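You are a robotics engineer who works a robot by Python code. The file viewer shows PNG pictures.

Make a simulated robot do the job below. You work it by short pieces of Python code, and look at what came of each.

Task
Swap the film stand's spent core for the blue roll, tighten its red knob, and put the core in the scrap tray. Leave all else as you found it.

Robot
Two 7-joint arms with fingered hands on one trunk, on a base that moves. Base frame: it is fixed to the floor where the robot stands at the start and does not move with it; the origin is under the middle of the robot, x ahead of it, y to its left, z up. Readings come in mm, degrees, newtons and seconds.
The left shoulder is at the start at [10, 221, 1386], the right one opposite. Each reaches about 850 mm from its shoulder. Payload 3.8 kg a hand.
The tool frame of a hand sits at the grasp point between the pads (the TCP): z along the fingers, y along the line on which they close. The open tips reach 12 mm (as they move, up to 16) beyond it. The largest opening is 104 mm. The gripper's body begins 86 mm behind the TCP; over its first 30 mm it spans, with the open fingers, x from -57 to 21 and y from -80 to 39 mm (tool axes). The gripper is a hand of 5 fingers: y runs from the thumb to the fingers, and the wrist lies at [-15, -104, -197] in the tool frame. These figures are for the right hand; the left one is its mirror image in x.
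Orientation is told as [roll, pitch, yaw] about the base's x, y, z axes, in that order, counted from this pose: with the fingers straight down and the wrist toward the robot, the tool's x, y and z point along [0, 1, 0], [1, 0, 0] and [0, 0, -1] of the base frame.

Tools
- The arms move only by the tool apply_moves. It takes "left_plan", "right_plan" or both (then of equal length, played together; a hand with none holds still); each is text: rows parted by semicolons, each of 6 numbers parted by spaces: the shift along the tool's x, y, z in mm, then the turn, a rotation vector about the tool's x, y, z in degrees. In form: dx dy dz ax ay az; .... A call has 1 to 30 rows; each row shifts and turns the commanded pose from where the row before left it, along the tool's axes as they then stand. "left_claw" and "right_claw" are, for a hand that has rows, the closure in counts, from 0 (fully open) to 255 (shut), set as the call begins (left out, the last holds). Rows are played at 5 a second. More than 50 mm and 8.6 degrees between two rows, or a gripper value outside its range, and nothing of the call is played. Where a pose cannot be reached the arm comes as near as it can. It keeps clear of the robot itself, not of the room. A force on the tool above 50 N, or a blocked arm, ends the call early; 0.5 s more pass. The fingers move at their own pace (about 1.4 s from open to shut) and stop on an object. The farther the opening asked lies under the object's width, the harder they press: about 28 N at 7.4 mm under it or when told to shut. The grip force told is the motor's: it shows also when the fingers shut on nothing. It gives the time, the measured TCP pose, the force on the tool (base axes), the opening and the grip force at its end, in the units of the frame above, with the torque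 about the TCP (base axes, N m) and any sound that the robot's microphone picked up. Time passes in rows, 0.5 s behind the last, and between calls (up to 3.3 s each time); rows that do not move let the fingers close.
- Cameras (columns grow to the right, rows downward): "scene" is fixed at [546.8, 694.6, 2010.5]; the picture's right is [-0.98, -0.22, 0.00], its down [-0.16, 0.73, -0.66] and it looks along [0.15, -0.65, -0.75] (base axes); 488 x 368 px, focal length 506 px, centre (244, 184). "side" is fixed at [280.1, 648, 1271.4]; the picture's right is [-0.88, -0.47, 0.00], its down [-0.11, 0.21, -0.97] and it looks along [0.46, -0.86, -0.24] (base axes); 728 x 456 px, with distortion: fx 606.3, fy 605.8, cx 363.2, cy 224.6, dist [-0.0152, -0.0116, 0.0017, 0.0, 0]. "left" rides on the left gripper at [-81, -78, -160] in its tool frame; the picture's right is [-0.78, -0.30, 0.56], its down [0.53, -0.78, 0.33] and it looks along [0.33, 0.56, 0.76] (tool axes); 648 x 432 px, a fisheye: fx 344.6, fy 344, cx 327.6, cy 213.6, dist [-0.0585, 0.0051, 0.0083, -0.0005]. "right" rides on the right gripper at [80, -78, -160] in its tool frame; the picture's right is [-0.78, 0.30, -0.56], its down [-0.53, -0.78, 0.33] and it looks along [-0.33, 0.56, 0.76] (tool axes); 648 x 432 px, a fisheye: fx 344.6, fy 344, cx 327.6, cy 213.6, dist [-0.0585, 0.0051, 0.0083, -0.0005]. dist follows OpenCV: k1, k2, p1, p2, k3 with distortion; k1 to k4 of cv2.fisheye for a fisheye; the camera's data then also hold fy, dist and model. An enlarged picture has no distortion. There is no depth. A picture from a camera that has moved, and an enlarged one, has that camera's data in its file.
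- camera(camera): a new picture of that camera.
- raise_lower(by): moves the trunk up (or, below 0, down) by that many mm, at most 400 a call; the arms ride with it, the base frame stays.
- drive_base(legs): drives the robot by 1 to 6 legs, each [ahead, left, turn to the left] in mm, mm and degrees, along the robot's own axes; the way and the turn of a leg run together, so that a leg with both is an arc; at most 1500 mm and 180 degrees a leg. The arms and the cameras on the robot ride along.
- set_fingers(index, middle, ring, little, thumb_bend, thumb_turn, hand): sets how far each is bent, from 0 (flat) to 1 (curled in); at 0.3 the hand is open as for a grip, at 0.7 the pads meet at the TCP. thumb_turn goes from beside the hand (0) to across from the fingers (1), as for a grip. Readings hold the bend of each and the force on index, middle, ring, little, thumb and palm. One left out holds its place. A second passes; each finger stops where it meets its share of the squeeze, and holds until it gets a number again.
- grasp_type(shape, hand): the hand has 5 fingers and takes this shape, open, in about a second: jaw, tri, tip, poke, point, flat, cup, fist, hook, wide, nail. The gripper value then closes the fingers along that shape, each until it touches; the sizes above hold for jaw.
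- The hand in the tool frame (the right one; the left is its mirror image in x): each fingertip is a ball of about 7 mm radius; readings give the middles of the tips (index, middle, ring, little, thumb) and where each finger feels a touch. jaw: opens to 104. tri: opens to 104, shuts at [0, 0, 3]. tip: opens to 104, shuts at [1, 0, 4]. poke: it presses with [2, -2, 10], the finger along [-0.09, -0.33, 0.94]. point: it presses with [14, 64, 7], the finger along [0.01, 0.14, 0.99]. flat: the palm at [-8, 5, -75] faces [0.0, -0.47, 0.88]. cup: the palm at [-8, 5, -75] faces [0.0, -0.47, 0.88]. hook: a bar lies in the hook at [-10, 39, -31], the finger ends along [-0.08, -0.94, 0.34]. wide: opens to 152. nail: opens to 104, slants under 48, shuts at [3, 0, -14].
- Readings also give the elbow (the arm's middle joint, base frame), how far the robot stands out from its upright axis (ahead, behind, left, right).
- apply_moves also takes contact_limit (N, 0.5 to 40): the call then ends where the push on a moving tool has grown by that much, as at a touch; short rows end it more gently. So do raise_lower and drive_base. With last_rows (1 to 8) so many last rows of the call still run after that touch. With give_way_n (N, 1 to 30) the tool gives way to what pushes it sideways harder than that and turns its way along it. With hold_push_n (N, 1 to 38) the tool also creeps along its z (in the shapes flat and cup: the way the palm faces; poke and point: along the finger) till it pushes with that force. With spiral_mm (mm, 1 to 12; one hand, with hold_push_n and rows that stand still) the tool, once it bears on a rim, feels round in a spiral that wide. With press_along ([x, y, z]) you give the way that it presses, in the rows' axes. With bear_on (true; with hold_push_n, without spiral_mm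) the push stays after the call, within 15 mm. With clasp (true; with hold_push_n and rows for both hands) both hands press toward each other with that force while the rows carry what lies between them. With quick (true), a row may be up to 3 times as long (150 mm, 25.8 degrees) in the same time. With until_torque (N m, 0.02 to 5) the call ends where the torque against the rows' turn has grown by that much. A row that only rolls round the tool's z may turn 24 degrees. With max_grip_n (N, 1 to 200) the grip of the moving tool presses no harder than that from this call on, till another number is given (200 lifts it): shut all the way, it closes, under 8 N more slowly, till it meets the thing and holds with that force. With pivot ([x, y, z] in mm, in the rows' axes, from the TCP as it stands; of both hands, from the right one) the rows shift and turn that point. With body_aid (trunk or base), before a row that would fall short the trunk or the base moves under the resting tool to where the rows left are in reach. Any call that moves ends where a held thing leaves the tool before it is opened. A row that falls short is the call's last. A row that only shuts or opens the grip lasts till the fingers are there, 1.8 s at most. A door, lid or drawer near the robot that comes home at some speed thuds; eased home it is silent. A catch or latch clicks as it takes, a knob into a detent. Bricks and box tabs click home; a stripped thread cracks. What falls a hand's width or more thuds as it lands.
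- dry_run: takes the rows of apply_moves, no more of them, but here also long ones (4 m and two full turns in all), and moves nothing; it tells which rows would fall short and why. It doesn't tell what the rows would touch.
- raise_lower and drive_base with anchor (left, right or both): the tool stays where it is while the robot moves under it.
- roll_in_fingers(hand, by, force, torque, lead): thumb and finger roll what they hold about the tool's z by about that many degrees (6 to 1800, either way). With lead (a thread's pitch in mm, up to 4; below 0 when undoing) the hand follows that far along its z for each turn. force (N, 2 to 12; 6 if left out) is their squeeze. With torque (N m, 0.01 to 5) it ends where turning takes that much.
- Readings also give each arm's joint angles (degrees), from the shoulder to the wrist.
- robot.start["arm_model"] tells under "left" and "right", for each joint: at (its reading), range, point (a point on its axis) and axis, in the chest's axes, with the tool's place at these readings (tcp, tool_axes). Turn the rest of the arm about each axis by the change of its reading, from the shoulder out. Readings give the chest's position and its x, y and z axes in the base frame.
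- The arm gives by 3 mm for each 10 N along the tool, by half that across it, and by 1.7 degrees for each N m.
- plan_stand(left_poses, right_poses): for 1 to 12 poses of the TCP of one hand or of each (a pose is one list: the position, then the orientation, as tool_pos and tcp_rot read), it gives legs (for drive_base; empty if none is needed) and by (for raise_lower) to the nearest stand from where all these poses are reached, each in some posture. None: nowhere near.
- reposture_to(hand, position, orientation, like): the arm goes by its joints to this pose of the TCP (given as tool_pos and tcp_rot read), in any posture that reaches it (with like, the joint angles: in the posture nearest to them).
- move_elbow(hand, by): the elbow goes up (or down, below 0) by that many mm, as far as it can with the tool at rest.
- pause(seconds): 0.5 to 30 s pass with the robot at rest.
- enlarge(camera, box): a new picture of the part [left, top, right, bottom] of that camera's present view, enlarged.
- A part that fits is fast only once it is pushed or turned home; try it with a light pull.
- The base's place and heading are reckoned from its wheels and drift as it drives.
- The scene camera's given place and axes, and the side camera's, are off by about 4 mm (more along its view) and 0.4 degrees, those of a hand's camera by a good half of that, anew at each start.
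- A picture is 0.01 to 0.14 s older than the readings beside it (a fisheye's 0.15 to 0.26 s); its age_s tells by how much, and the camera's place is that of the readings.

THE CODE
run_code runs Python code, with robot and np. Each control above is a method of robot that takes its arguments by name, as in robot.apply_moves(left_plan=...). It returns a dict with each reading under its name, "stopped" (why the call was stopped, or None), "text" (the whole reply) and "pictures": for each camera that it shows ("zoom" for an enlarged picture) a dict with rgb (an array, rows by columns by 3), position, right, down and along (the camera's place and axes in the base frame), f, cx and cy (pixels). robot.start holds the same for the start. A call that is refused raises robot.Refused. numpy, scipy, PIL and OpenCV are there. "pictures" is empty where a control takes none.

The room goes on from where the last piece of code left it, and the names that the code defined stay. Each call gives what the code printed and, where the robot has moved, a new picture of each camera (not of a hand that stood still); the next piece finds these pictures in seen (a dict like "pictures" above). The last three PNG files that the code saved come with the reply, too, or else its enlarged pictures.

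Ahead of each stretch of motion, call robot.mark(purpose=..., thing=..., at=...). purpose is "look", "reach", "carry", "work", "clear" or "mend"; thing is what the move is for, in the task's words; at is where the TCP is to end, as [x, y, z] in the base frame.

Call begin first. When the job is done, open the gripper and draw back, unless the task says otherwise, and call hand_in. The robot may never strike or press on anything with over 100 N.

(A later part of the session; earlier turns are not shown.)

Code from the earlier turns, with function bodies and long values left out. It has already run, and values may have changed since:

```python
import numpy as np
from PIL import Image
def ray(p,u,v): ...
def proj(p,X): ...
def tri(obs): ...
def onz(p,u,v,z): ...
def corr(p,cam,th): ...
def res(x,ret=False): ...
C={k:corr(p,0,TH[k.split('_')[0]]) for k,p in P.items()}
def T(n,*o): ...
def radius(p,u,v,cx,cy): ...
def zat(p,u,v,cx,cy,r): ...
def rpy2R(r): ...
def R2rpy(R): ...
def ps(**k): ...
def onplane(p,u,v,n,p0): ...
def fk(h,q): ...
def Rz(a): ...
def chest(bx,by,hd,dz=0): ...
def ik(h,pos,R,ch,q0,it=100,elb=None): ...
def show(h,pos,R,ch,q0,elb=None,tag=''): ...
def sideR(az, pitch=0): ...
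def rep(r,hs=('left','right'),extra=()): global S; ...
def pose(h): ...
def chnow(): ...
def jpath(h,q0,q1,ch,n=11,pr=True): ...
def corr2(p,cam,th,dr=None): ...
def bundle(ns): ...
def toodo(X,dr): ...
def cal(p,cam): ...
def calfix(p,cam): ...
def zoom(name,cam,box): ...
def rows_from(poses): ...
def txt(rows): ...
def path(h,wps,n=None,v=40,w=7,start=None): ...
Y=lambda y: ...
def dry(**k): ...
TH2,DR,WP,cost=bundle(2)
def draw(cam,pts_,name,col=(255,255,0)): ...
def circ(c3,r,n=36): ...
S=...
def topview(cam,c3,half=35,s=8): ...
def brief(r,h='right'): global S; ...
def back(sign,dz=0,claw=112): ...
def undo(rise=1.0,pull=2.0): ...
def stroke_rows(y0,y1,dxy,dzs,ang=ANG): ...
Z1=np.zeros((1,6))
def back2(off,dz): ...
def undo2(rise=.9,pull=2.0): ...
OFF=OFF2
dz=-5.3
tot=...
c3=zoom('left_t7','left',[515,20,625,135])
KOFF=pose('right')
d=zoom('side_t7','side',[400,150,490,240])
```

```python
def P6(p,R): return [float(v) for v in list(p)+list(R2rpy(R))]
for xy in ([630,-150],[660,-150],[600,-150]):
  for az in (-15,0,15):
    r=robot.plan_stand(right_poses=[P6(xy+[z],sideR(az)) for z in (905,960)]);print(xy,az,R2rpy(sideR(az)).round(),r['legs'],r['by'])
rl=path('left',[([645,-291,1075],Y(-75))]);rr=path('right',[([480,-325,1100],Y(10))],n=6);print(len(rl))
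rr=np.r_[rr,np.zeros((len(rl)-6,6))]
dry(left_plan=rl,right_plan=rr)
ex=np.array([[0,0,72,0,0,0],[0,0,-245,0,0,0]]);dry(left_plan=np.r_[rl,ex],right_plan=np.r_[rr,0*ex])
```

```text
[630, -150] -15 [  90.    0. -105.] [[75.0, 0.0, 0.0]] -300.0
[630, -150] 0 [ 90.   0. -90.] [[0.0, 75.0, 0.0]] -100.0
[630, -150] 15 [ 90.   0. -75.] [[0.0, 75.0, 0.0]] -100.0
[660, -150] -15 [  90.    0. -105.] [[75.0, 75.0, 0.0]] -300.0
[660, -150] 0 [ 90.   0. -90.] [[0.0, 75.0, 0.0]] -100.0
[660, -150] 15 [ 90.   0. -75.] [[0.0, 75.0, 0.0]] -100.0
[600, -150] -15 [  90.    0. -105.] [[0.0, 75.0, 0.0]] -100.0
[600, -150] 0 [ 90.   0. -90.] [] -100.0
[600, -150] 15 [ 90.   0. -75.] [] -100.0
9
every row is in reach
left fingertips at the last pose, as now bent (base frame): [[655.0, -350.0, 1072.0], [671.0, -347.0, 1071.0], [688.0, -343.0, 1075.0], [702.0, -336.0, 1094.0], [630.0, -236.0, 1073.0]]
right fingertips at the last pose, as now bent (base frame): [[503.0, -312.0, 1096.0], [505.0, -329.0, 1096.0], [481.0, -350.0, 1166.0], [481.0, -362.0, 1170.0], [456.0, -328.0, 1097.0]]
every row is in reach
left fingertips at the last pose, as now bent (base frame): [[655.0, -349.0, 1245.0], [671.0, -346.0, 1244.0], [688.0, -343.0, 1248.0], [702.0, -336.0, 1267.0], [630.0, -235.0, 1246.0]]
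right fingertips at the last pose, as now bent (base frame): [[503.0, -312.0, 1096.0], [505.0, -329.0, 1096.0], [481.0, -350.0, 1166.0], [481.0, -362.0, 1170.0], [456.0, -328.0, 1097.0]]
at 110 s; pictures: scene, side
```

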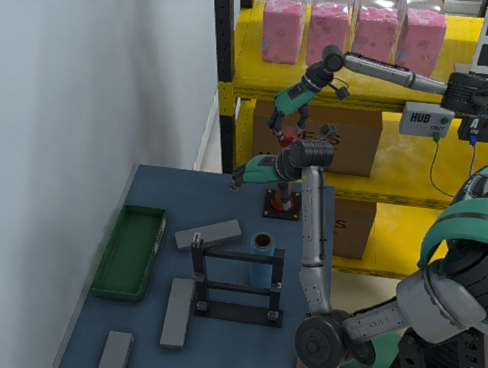

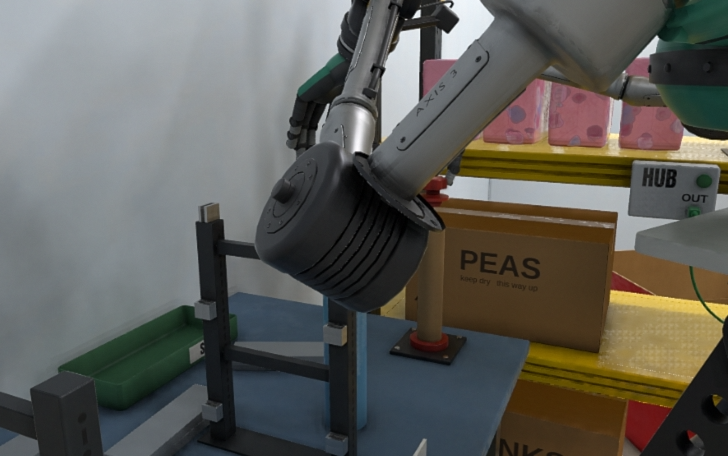

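```python
robot.mark(purpose='reach',thing='spent core',at=[645,-291,1075])
r=robot.grasp_type(shape='tri',hand='left');S=r
rl=path('left',[([645,-291,1075],Y(-75))]);rr=path('right',[([480,-325,1100],Y(10))],n=6)
rr=np.r_[rr,np.zeros((len(rl)-6+1,6))];rl=np.r_[rl,Z1]
r=rep(robot.apply_moves(left_plan=txt(rl),right_plan=txt(rr),left_claw=85),extra=['fingertips'])
a=zoom('left_c1','left',[300,210,520,400]);d=zoom('side_c1','side',[390,150,490,260]);b=zoom('right_c1','right',[180,130,400,330])
```

```text
t 113.2 stopped: None | base [192.2, 53.5, -26.4] chest [163.0, 66.8, 1386.2]
  left {'tool_pos': [647.2, -291.8, 1075.5], 'tcp_rot': [0.0, -0.3, -74.9], 'ft_force': [0.3, -0.6, 0.3], 'moment': [0.0, 0.01, -0.01], 'width': 70.4, 'grip_force': 0.1, 'joint angles': [53.0, -1.5, -47.6, 62.4, 40.1, -65.1, -6.0], 'elbow': [499.8, 112.8, 1228.1], 'fingertips': [[-9.7, 41.1, 4.0], [9.4, 41.3, 3.7], [25.1, -6.2, -54.8], [35.7, -8.0, -60.6], [-0.2, -41.9, 3.2]]}
  right {'tool_pos': [481.0, -323.5, 1099.7], 'tcp_rot': [-0.2, 0.0, 10.3], 'ft_force': [-0.9, -0.2, -0.2], 'moment': [0.01, -0.01, 0.0], 'width': 31.9, 'grip_force': 20.2, 'joint angles': [26.6, 66.1, -35.2, 120.3, 65.0, -58.5, 5.8], 'elbow': [59.1, -418.4, 1278.5], 'fingertips': [[9.7, 25.4, 4.2], [-8.9, 23.6, 4.4], [-24.3, -3.1, -66.0], [-37.2, -6.4, -69.8], [0.9, -24.5, 3.2]]}
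  + right_touch [[7.0, 20.6, 4.2], [-8.4, 20.3, 3.9], None, None, [0.1, -20.4, 3.1]]
  + left joints allow a turn about the tool's z of [40.0, -80.0]
  + right joints allow a turn about the tool's z of [150.0, -180.0]
  + stops so far 1
at 113 s; pictures: scene, right, left, side, 142_zoom.png, 143_zoom.png, 144_zoom.png
```

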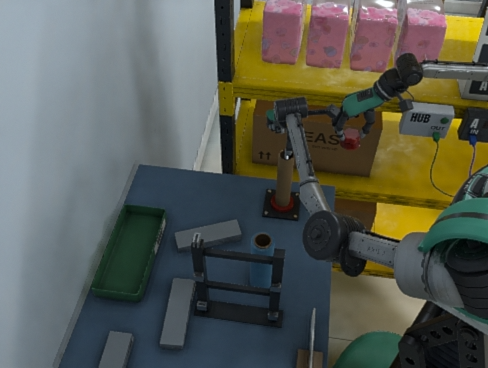

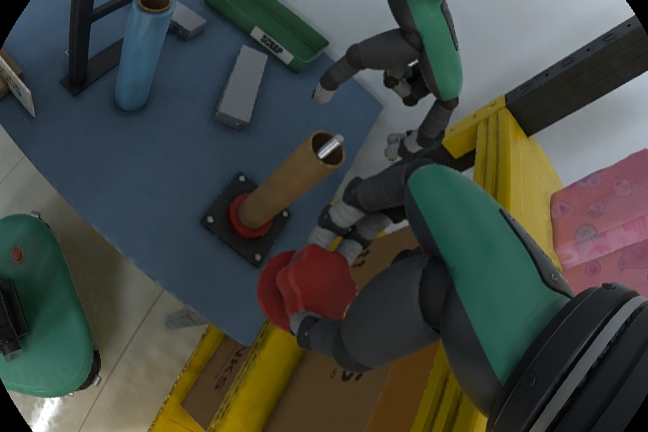

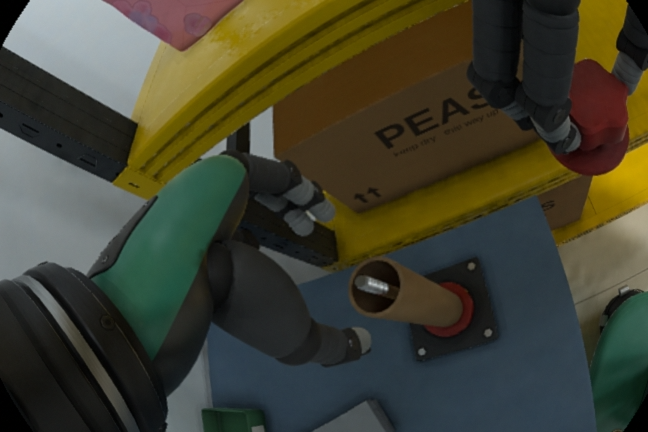

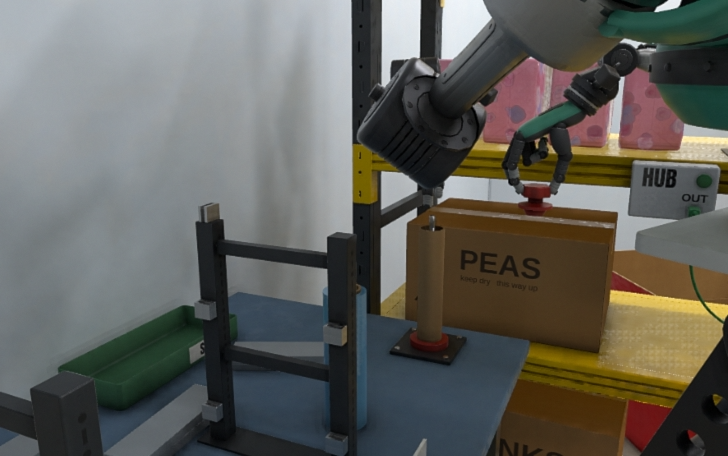

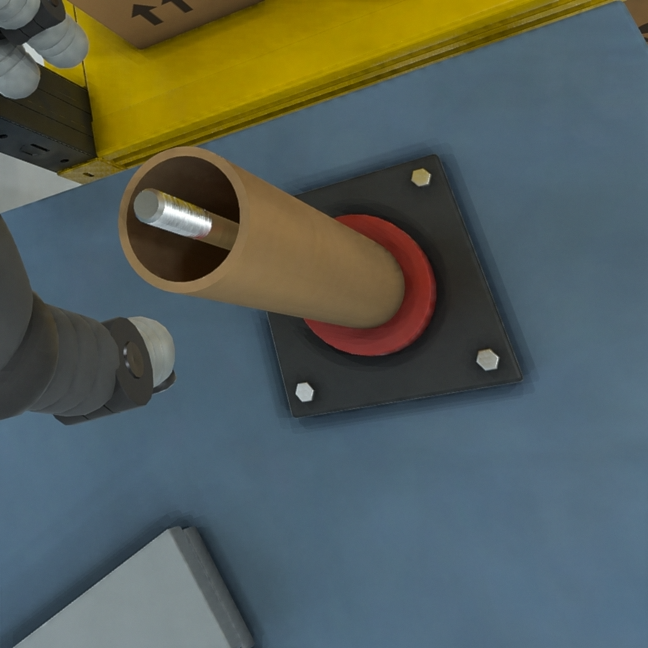

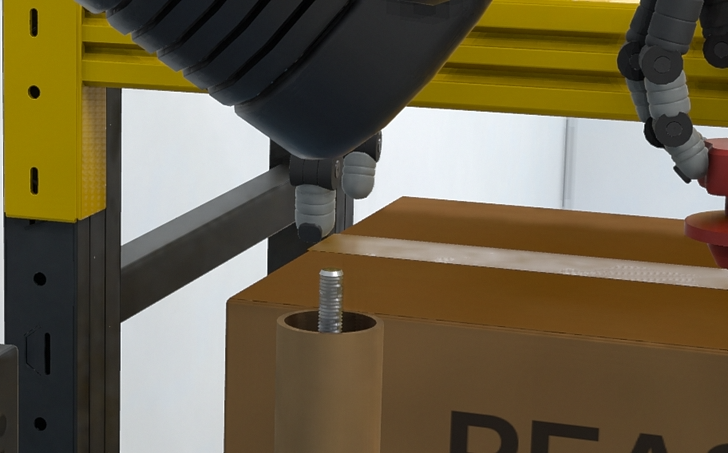

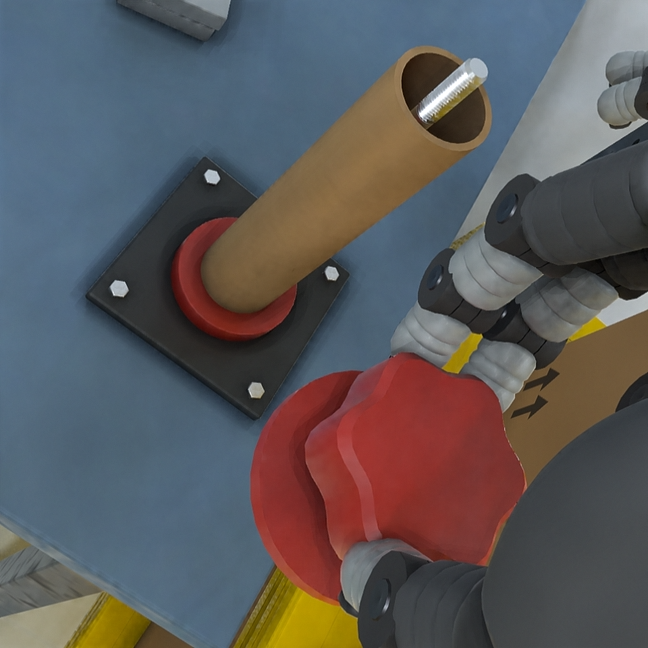

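```python
a,d,b=C['left_c1'],C['side_c1'],C['right_c1']
print('stud top',tri([(a,147,205),(d,331,272),(b,478,70)]),tri([(a,147,205),(b,478,70)]))
print('core top',tri([(a,182,220),(d,330,322),(b,443,98)]))
for n,o in dict(b1=[(a,487,359),(b,119,288)],b2=[(a,304,391),(b,211,176)],b3=[(a,421,177),(b,256,389)]).items(): print(n,tri(o),toodo(WP[n],DR[-1]).round(1))
p,R=pose('left');tl=np.array(S['left_fingertips'])@R.T+p;print(tl.round(1))
e=zoom('right_c2','right',[295,60,435,200]);draw(e,tl[[0,1,4]],'a.png')
f=zoom('left_c2','left',[280,170,420,380]);draw(f,tl[[0,1,4]],'b.png')
g=zoom('side_k2','side',[495,150,585,225]);Image.fromarray(g['rgb']).save('c.png')
print('side pred',proj(d,tl[[0,1,4]]).round())
```

```text
stud top (array([ 649.2, -294.2, 1037.7]), [0.7, 3.9, 0.7]) (array([ 651.3, -294.8, 1035. ]), [0.1, 0.2])
core top (array([ 648.7, -293.4, 1016.1]), [0.8, 4.1, 0.9])
b1 (array([ 602.3, -252.3,  800.4]), [0.7, 0.9]) [ 599.  -250.4  809.9]
b2 (array([ 692.4, -247.1,  799.7]), [1.0, 1.3]) [ 687.1 -245.5  810.2]
b3 (array([ 606.8, -341.7,  802.6]), [0.8, 1.0]) [ 604.  -338.7  809.6]
[[ 648.5 -334.  1071.7]
 [ 667.  -329.2 1072. ]
 [ 669.7 -279.  1130.3]
 [ 679.5 -274.5 1136.1]
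 [ 636.1 -251.4 1072.1]]
side pred [[360. 179.]
 [315. 177.]
 [316. 216.]]
at 113 s; pictures: a.png, b.png, c.png
```

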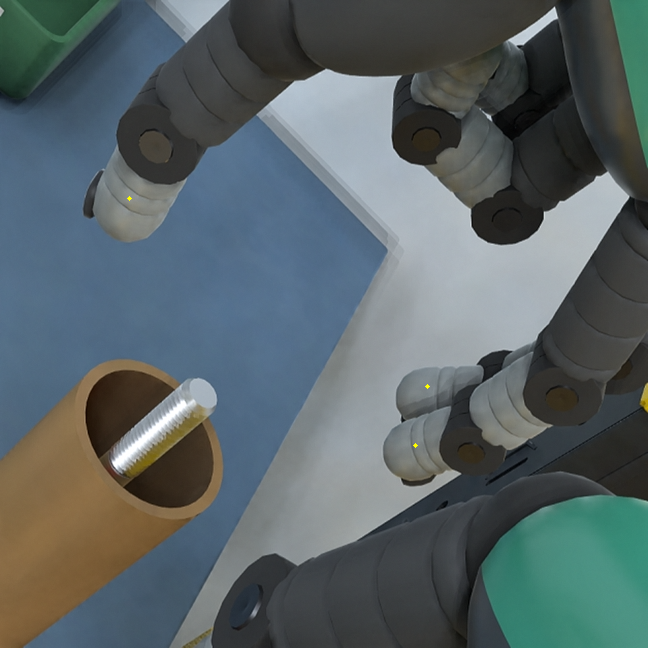

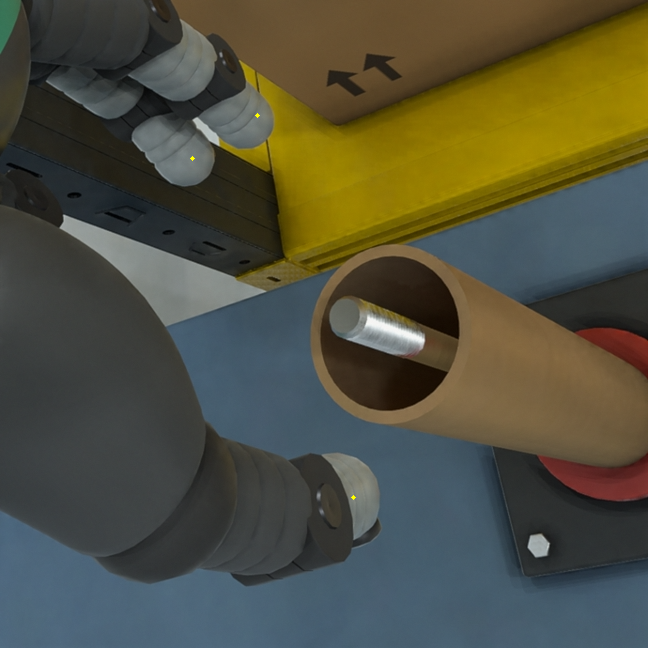

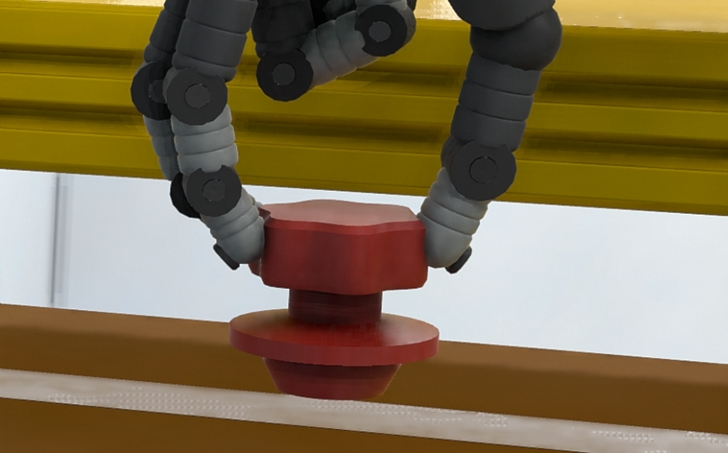

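```python
robot.mark(purpose='reach',thing='spent core',at=[646.5,-292.5,998])
rl=path('left',[([646.5,-292.5,998],Y(-75))],n=4)
r=brief(robot.apply_moves(left_plan=txt(rl)),'left')
if r['stopped'] is None and np.linalg.norm(r['left_ft_force'])<3:
    r=brief(robot.apply_moves(left_plan='0 0 0 0 0 0; 0 0 0 0 0 0',left_claw=255,max_grip_n=16),'left');print(r['left_fingertips'],r['left_finger forces'],r['right_grip_force'])
g=zoom('side_c2','side',[370,170,500,370]);f=zoom('left_c3','left',[280,170,440,380])
```

```text
t 114.3 stop: None [645.4, -294.0, 996.2] [-0.1, 0.1, -75.4] F [0.8, 0.1, -0.1] M [0.03, 0.0, 0.03] w 70.4 elb [498.4, 108.6, 1224.5] touch None []
t 116.8 stop: None [645.4, -294.0, 996.3] [-0.1, 0.1, -75.3] F [0.5, -0.2, -0.9] M [-0.02, -0.01, -0.01] w 34.1 elb [498.8, 112.5, 1225.3] touch [[-7.2, 19.2, 4.1], [6.9, 19.3, 3.9], None, None, [0.2, -22.8, 2.9]] []
[[-10.3, 22.4, 4.3], [8.8, 23.0, 3.9], [24.3, -7.0, -63.1], [35.7, -6.9, -67.7], [0.5, -27.8, 3.0]] [7.9, 6.9, 0.0, 0.0, 15.5, 0.1] 18.8
at 117 s; pictures: scene, left, side, 151_zoom.png, 152_zoom.png
```

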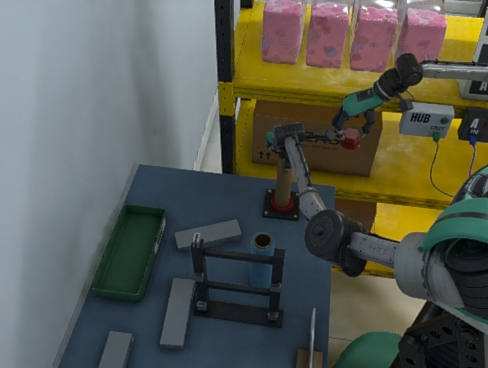

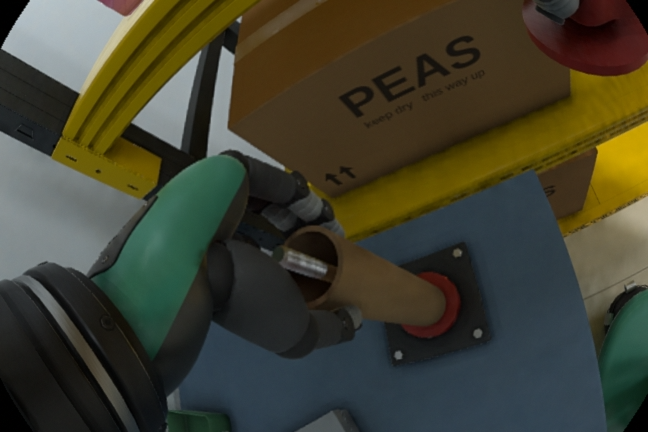

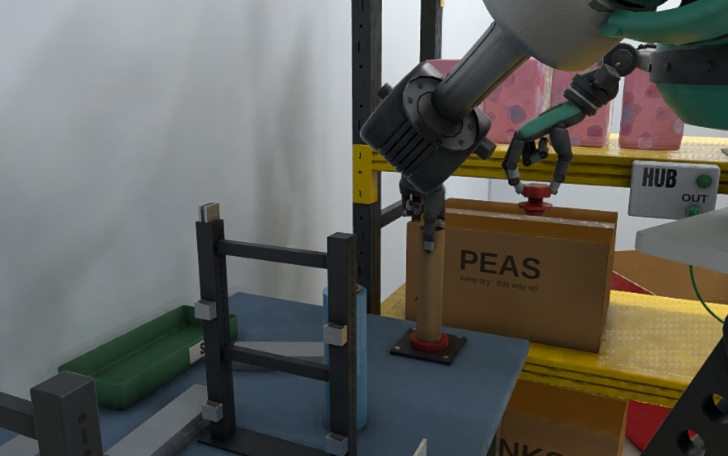

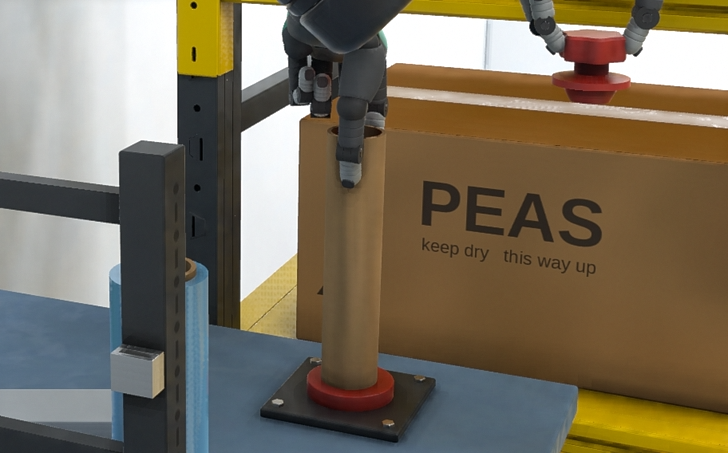

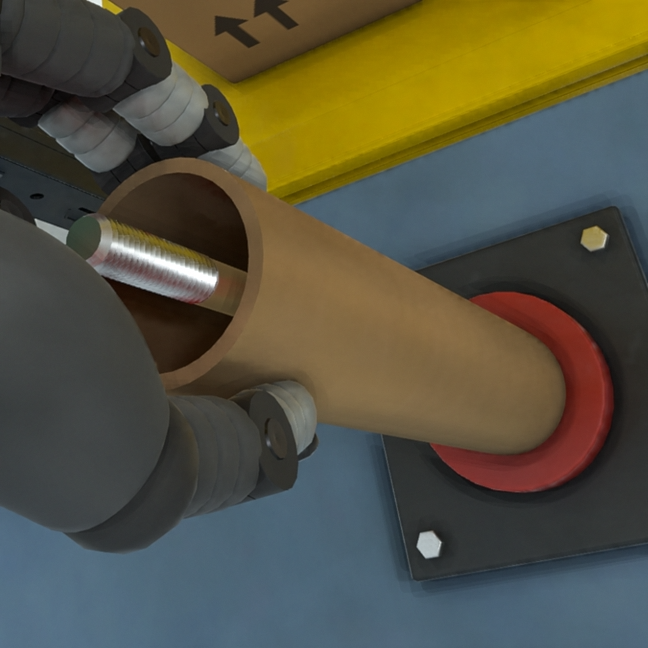

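```python
CS=np.array([615,-150.])
p,R=pose('left')
up=path('left',[(p+[0,0,20],R),(p+[0,0,243],R)],n=9)
top=(p+[0,0,243],R)
ov=path('left',[([634,-240,1244],Y(-68)),([619,-170,1180],Y(-55)),([CS[0],CS[1],1003],Y(-45))],start=top)
rl=np.r_[up,ov,Z1];print(len(rl),np.linalg.norm(rl[:,:3],axis=1).round())
d=robot.dry_run(left_plan=txt(rl));print(d['text'])
assert 'every row is in reach' in d['text']
robot.mark(purpose='carry',thing='spent core',at=[CS[0],CS[1],977])
r=brief(robot.apply_moves(left_plan=txt(rl)),'left');print(r['right_grip_force'])
g=zoom('side_c3','side',[340,190,500,420]);f=zoom('left_c4','left',[280,170,460,380]);e=zoom('right_c4','right',[90,30,300,270])
```

```text
20 [15. 30. 30. 30. 30. 30. 30. 30. 15. 20. 35. 36. 42. 33. 32. 35. 38. 41.
 22.  0.]
every row is in reach
left fingertips at the last pose, as now bent (base frame): [[624.0, -172.0, 1000.0], [637.0, -159.0, 1000.0], [627.0, -127.0, 1067.0], [634.0, -119.0, 1072.0], [594.0, -130.0, 1001.0]]
t 121.1 stop: None [613.8, -150.9, 1003.3] [0.1, 0.3, -44.9] F [-0.1, 0.6, -0.3] M [0.01, 0.03, 0.01] w 33.9 elb [497.1, 256.9, 1171.2] touch [[-6.8, 18.3, 4.8], [7.0, 18.9, 4.3], None, None, [0.4, -23.4, 2.1]] []
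19.6
at 121 s; pictures: scene, left, side, 156_zoom.png, 157_zoom.png, 158_zoom.png
```

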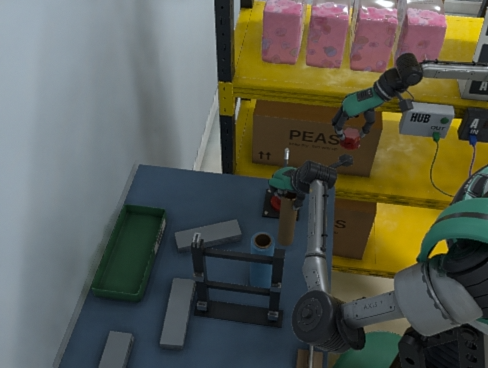

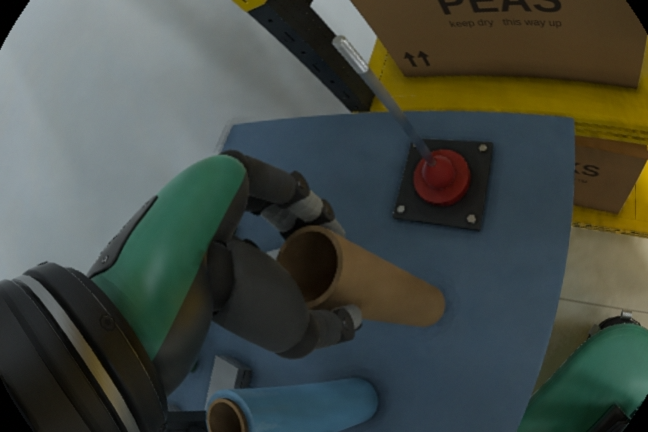

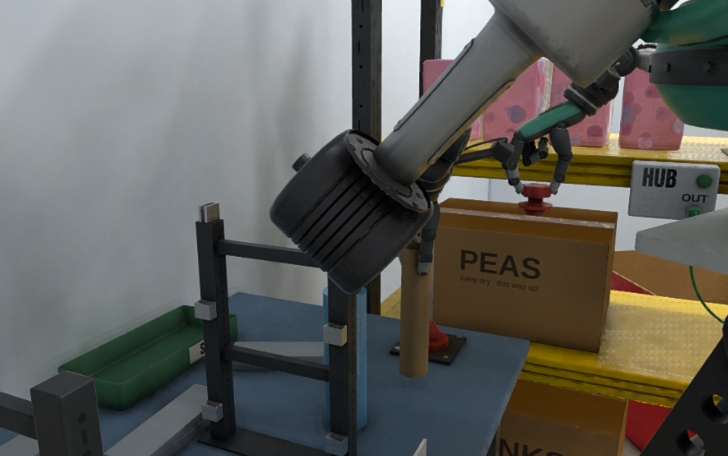

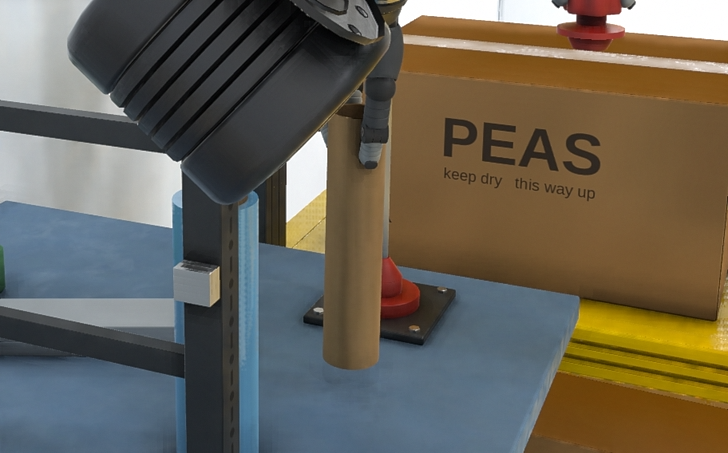

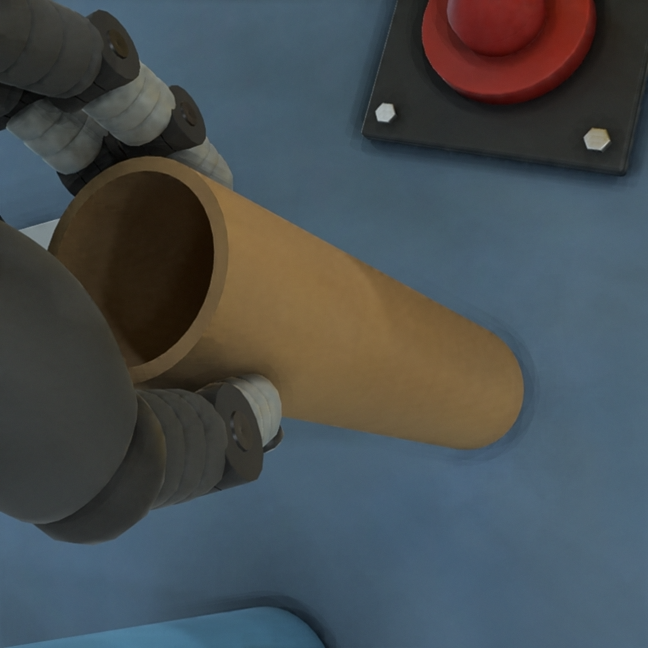

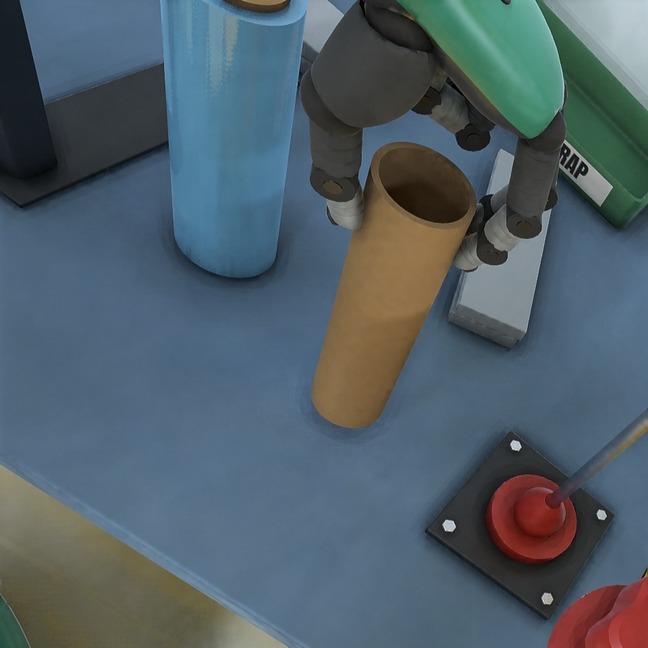

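```python
def tilt(cam,top2,bot2):
    # axis plane from the mid-rays of two silhouette pairs; returns lean across the view in degrees
    m=[]
    for pr in(top2,bot2):
        d=ray(cam,*pr[0])[1]+ray(cam,*pr[1])[1];m.append(d/np.linalg.norm(d))
    n=np.cross(*m);n/=np.linalg.norm(n);return round(float(np.degrees(np.arcsin(n[2]))),1),n.round(2)
print(tilt(C['side_c3'],[(327,175),(385,175)],[(323,355),(379,355)]),tilt(C['right_c4'],[(367,190),(472,218)],[(312,390),(384,412)]))
rl=[[0,0,14,0,0,0],[0,0,6,0,0,0]]+[[0,0,2,0,0,0]]*7
r=brief(robot.apply_moves(left_plan=txt(rl),contact_limit=3),'left')
g=zoom('side_c3','side',[340,190,500,420]);e=zoom('right_c4','right',[90,30,300,270])
```

```text
(0.6, array([0.93, 0.37, 0.01])) (0.3, array([-0.44,  0.9 ,  0.01]))
t 123.7 stop: stopped in row 9 (left hand): the force on the tool changed by as much as was asked; the commanded pose now lies on the row's line, as far along as the tool got [614.5, -148.0, 976.2] [0.1, 0.3, -44.9] F [-0.1, -0.4, 1.1] M [0.03, -0.01, 0.02] w 33.9 elb [490.5, 257.8, 1168.2] touch [[-6.8, 19.2, 3.6], [5.9, 18.5, 3.9], None, None, [0.4, -22.4, 2.4]] []
at 124 s; pictures: scene, left, side, 161_zoom.png, 162_zoom.png
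```

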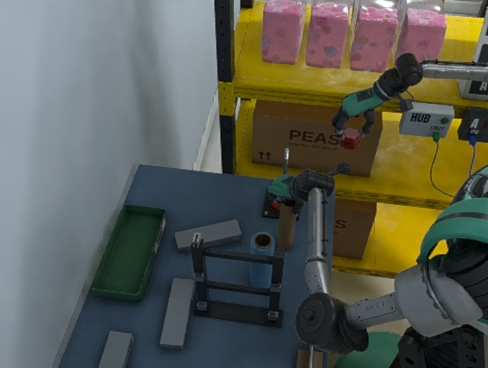

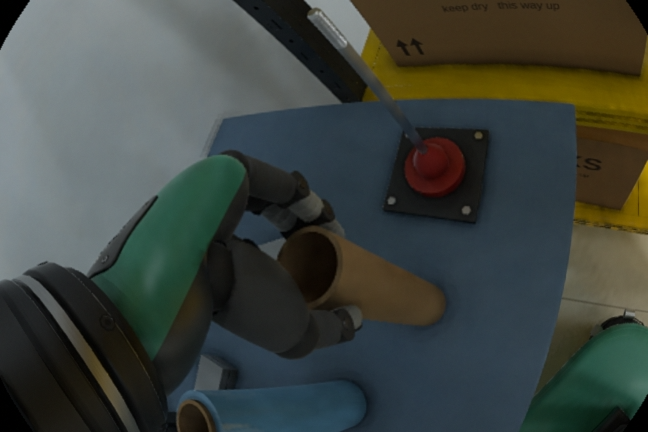

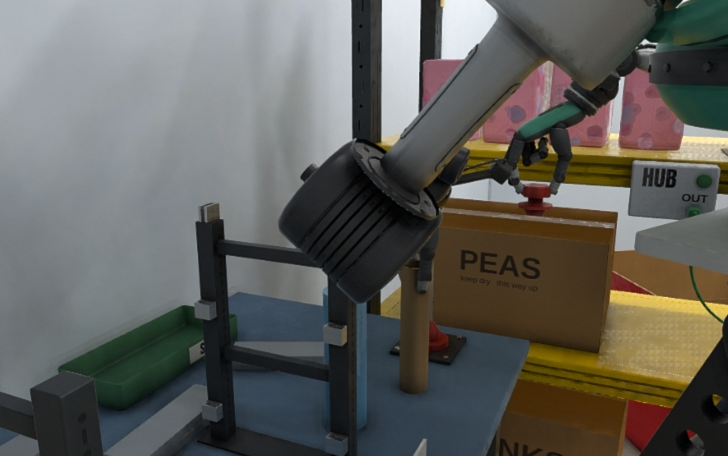

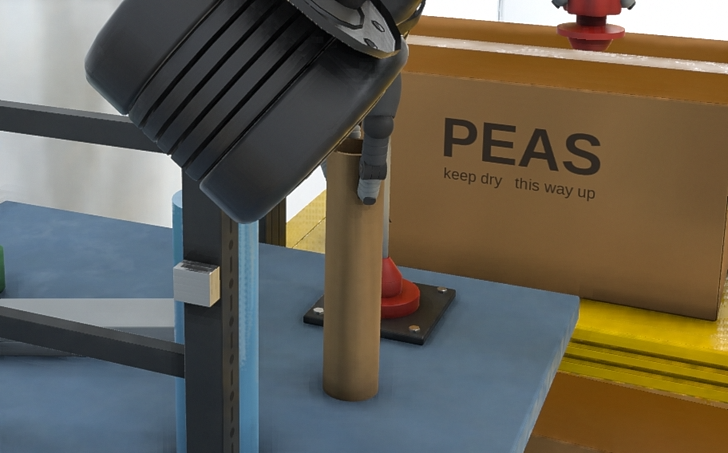

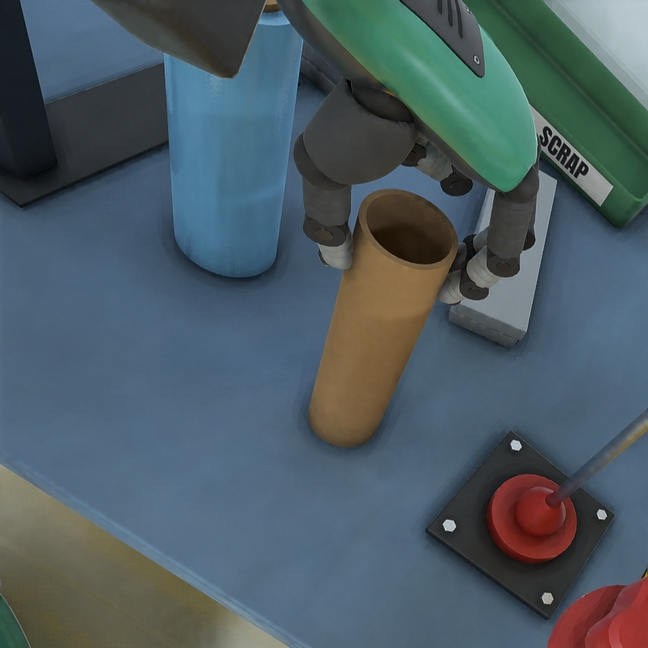

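```python
p,R=pose('left');CS=p[:2].copy()
RL=np.array([659.5,-11.5])
up=path('left',[(p+[0,0,52],R)],n=2)
ov=path('left',[([635,-95,1045],Y(-15)),([RL[0],RL[1],1035],Y(5))],start=(p+[0,0,52],R))
rl=np.r_[Z1,up,ov,Z1];print(len(rl))
hov=(np.array([RL[0],RL[1],1035]),Y(5));g0=(np.array([RL[0],RL[1],976]),Y(5))
nx=np.r_[path('left',[g0],n=2,start=hov),path('left',[([661,-18,1090],Y(0)),([662,-65,1215],Y(-25)),([652,-190,1250],Y(-55)),([646,-292,1240],Y(-70))],start=g0,n=12)]
d=robot.dry_run(left_plan=txt(np.r_[rl,nx]));print(d['text'])
assert 'every row is in reach' in d['text']
robot.mark(purpose='reach',thing='blue roll',at=[RL[0],RL[1],976])
r=brief(robot.apply_moves(left_plan=txt(rl),left_claw=35),'left');print(r['right_grip_force'],r['left_fingertips'])
g=zoom('side_r4','side',[270,190,480,440]);f=zoom('left_r4','left',[280,170,480,390]);e=zoom('right_r4','right',[90,0,260,170])
```

```text
13
every row is in reach
left fingertips at the last pose, as now bent (base frame): [[644.0, -317.0, 1237.0], [660.0, -310.0, 1237.0], [667.0, -279.0, 1306.0], [677.0, -273.0, 1311.0], [635.0, -266.0, 1238.0]]
t 128.0 stop: None [657.4, -11.2, 1033.6] [-0.5, -0.3, 4.9] F [-0.2, -0.6, -0.7] M [-0.01, -0.01, -0.02] w 91.3 elb [474.2, 307.9, 1161.9] touch None []
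19.0 [[-8.8, 51.9, 2.8], [9.5, 52.1, 4.2], [25.9, -6.5, -56.0], [37.5, -7.9, -61.9], [0.0, -52.8, 3.7]]
at 128 s; pictures: scene, left, side, 166_zoom.png, 167_zoom.png, 168_zoom.png
```

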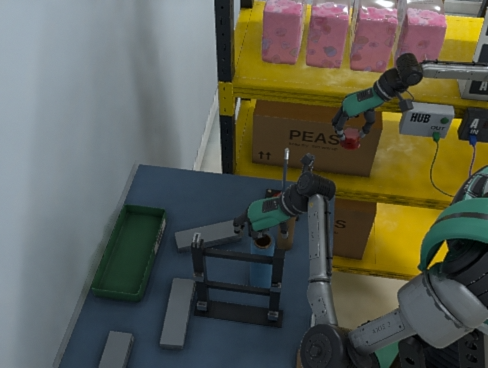

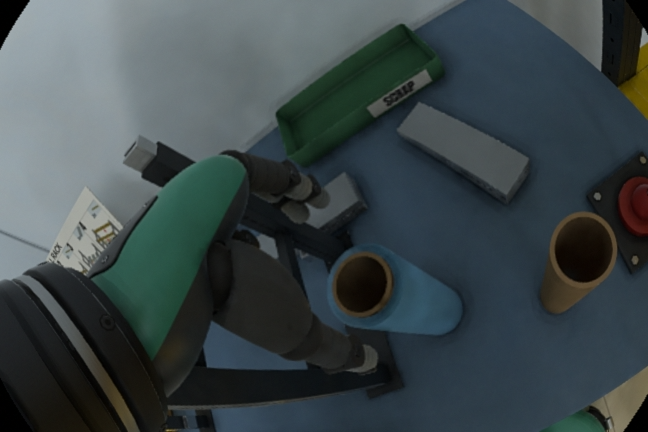

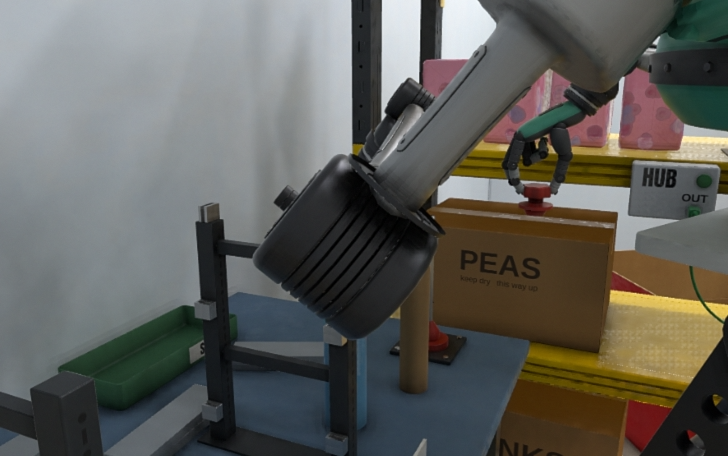

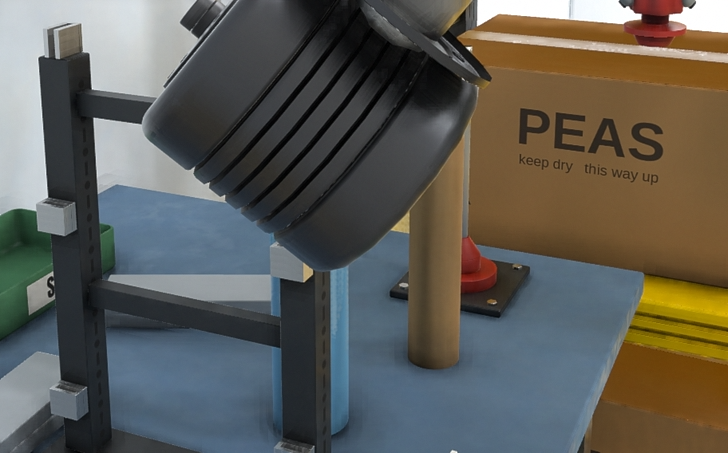

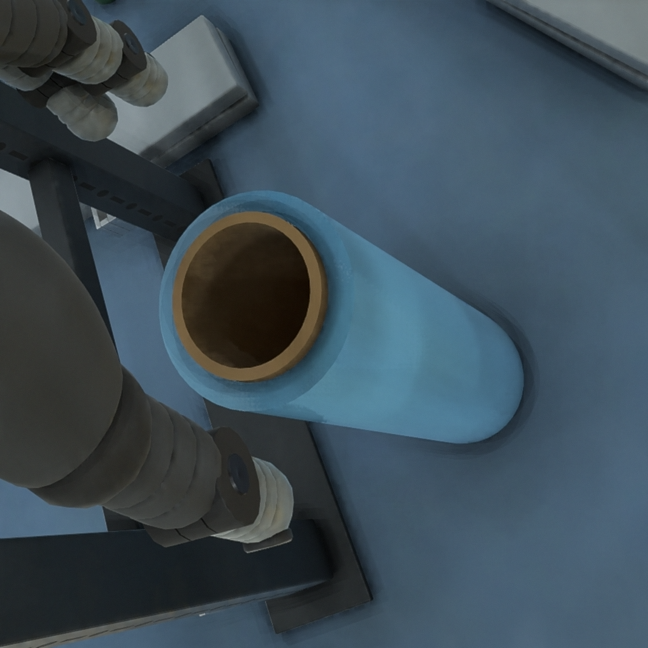

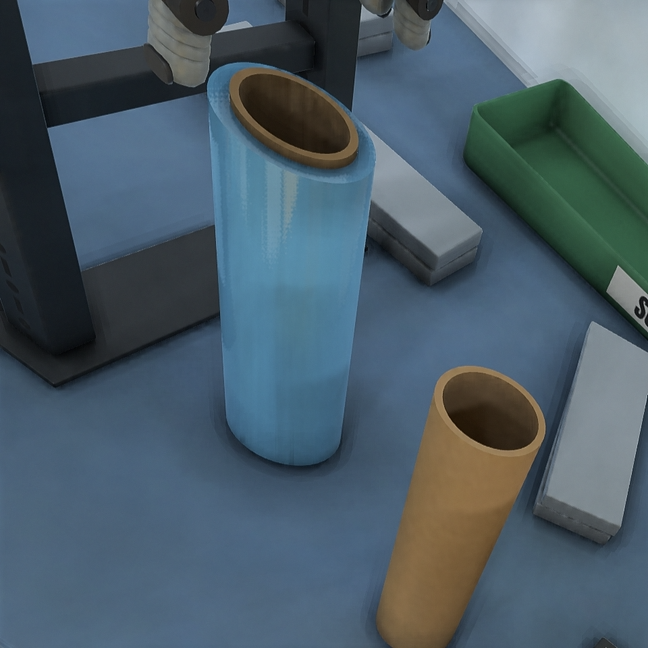

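```python
c0=onz(C['left_c1'],182,220,1019);print('core by same method',c0,'gripped at 645,-292.5')
b=Y(-75).T@(c0-[645,-292.5,1019])
c1=onz(C['left_r4'],248,296,999);print('roll',c1,'debiased',c1-Y(5)@b, tri([(C['left_r4'],248,296),(C['right_r4'],294,114)]))
RL=(c1-Y(5)@b)[:2]
assert np.linalg.norm(RL-[659.5,-11.5])<6
robot.mark(purpose='reach',thing='blue roll',at=[RL[0],RL[1],976])
rl=path('left',[([RL[0]+1,RL[1],1010],Y(5)),([RL[0]+1,RL[1],976],Y(5))],n=4)
r=brief(robot.apply_moves(left_plan=txt(rl)),'left')
if r['stopped'] is None and np.linalg.norm(r['left_ft_force'])<3:
    r=brief(robot.apply_moves(left_plan='0 0 0 0 0 0; 0 0 0 0 0 0',left_claw=255,max_grip_n=25),'left');print(r['left_fingertips'],r['left_finger forces'],r['right_grip_force'])
f=zoom('left_r5','left',[260,170,480,390]);e=zoom('right_r5','right',[90,0,260,170])
```

```text
core by same method [ 648.2 -292.5 1019. ] gripped at 645,-292.5
roll [657.4 -12.6 999. ] debiased [656.84432583 -15.75138481 999.        ] (array([ 656.9,  -13.2, 1000.2]), [0.0, 0.0])
t 129.1 stop: None [658.6, -16.7, 975.9] [0.2, -0.1, 5.3] F [-0.5, 0.6, -1.2] M [0.04, -0.01, -0.04] w 91.3 elb [460.9, 305.3, 1151.0] touch None []
t 131.6 stop: None [658.7, -16.5, 976.0] [0.3, 0.0, 5.4] F [0.2, 0.6, -0.4] M [0.0, 0.03, 0.03] w 46.9 elb [460.9, 305.3, 1151.0] touch [[-7.6, 21.3, 4.1], [7.8, 23.5, 4.2], None, None, [1.2, -31.9, 3.2]] []
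[[-9.5, 26.2, 4.2], [9.2, 27.7, 3.9], [25.1, -6.7, -57.3], [36.1, -7.6, -64.0], [0.2, -36.8, 3.9]] [7.4, 6.9, 0.1, 0.0, 14.0, 0.0] 19.6
at 132 s; pictures: scene, left, side, 172_zoom.png, 173_zoom.png
```

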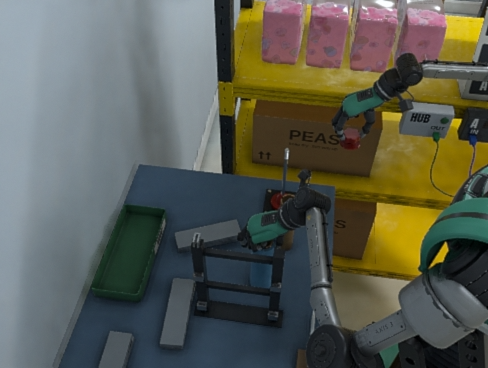

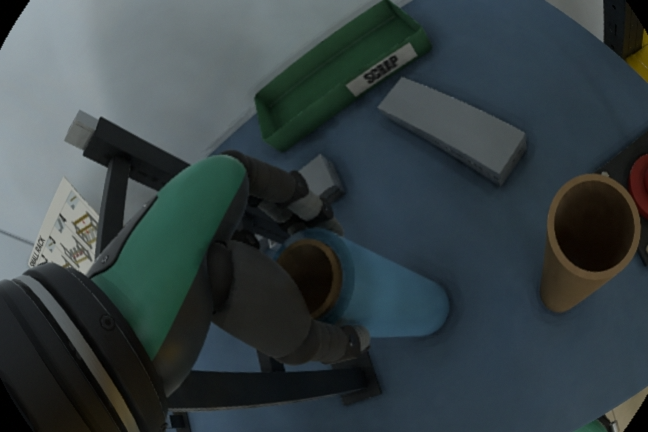

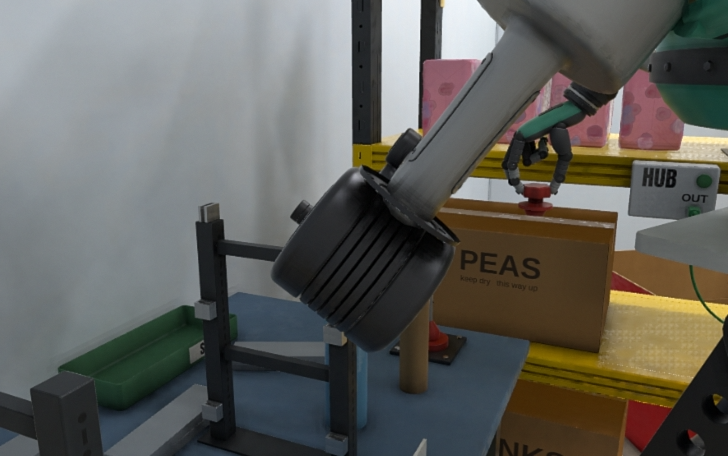

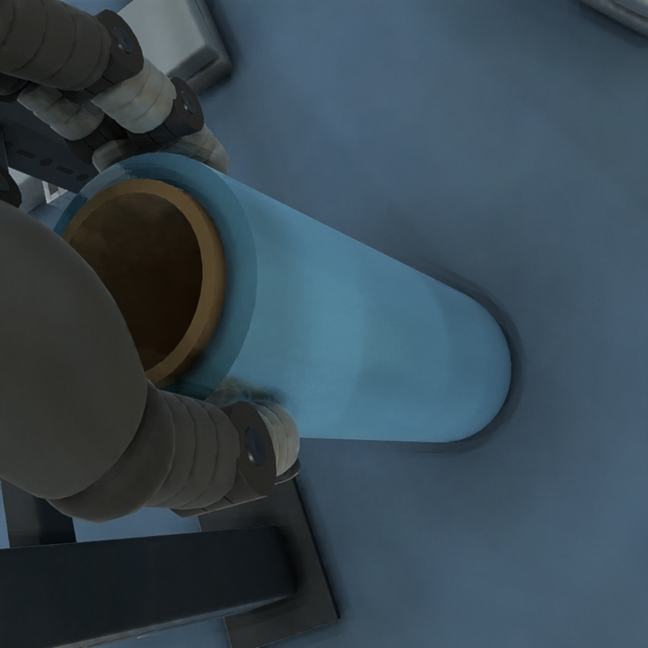

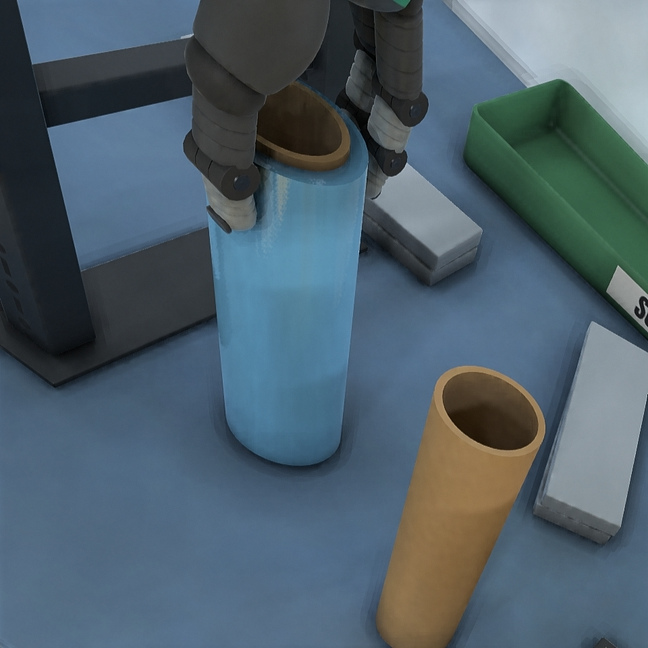

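```python
robot.mark(purpose='carry',thing='blue roll',at=[646,-292,1240])
r=brief(robot.apply_moves(left_plan='0 0 -8 0 0 0; 0 0 -16 0 0 0; 0 0 -16 0 0 0; 0 0 0 0 0 0; 0 0 0 0 0 0'),'left');print(r['left_mean force'],r['left_finger forces'],r['left_grip_force'])
f=zoom('left_r6','left',[260,170,480,390])
```

```text
t 133.0 stop: None [659.0, -16.5, 1017.4] [0.3, 0.0, 5.4] F [0.2, -0.9, -2.7] M [-0.01, 0.0, -0.01] w 41.5 elb [470.9, 299.3, 1156.8] touch [[-8.0, 20.8, 4.5], [9.6, 22.6, 3.7], None, None, [-0.1, -32.1, 3.3]] []
[-0.36, 0.36, -2.15] [11.8, 11.8, 0.0, 0.1, 24.6, 0.1] 24.6
at 133 s; pictures: scene, left, side, 176_zoom.png
```

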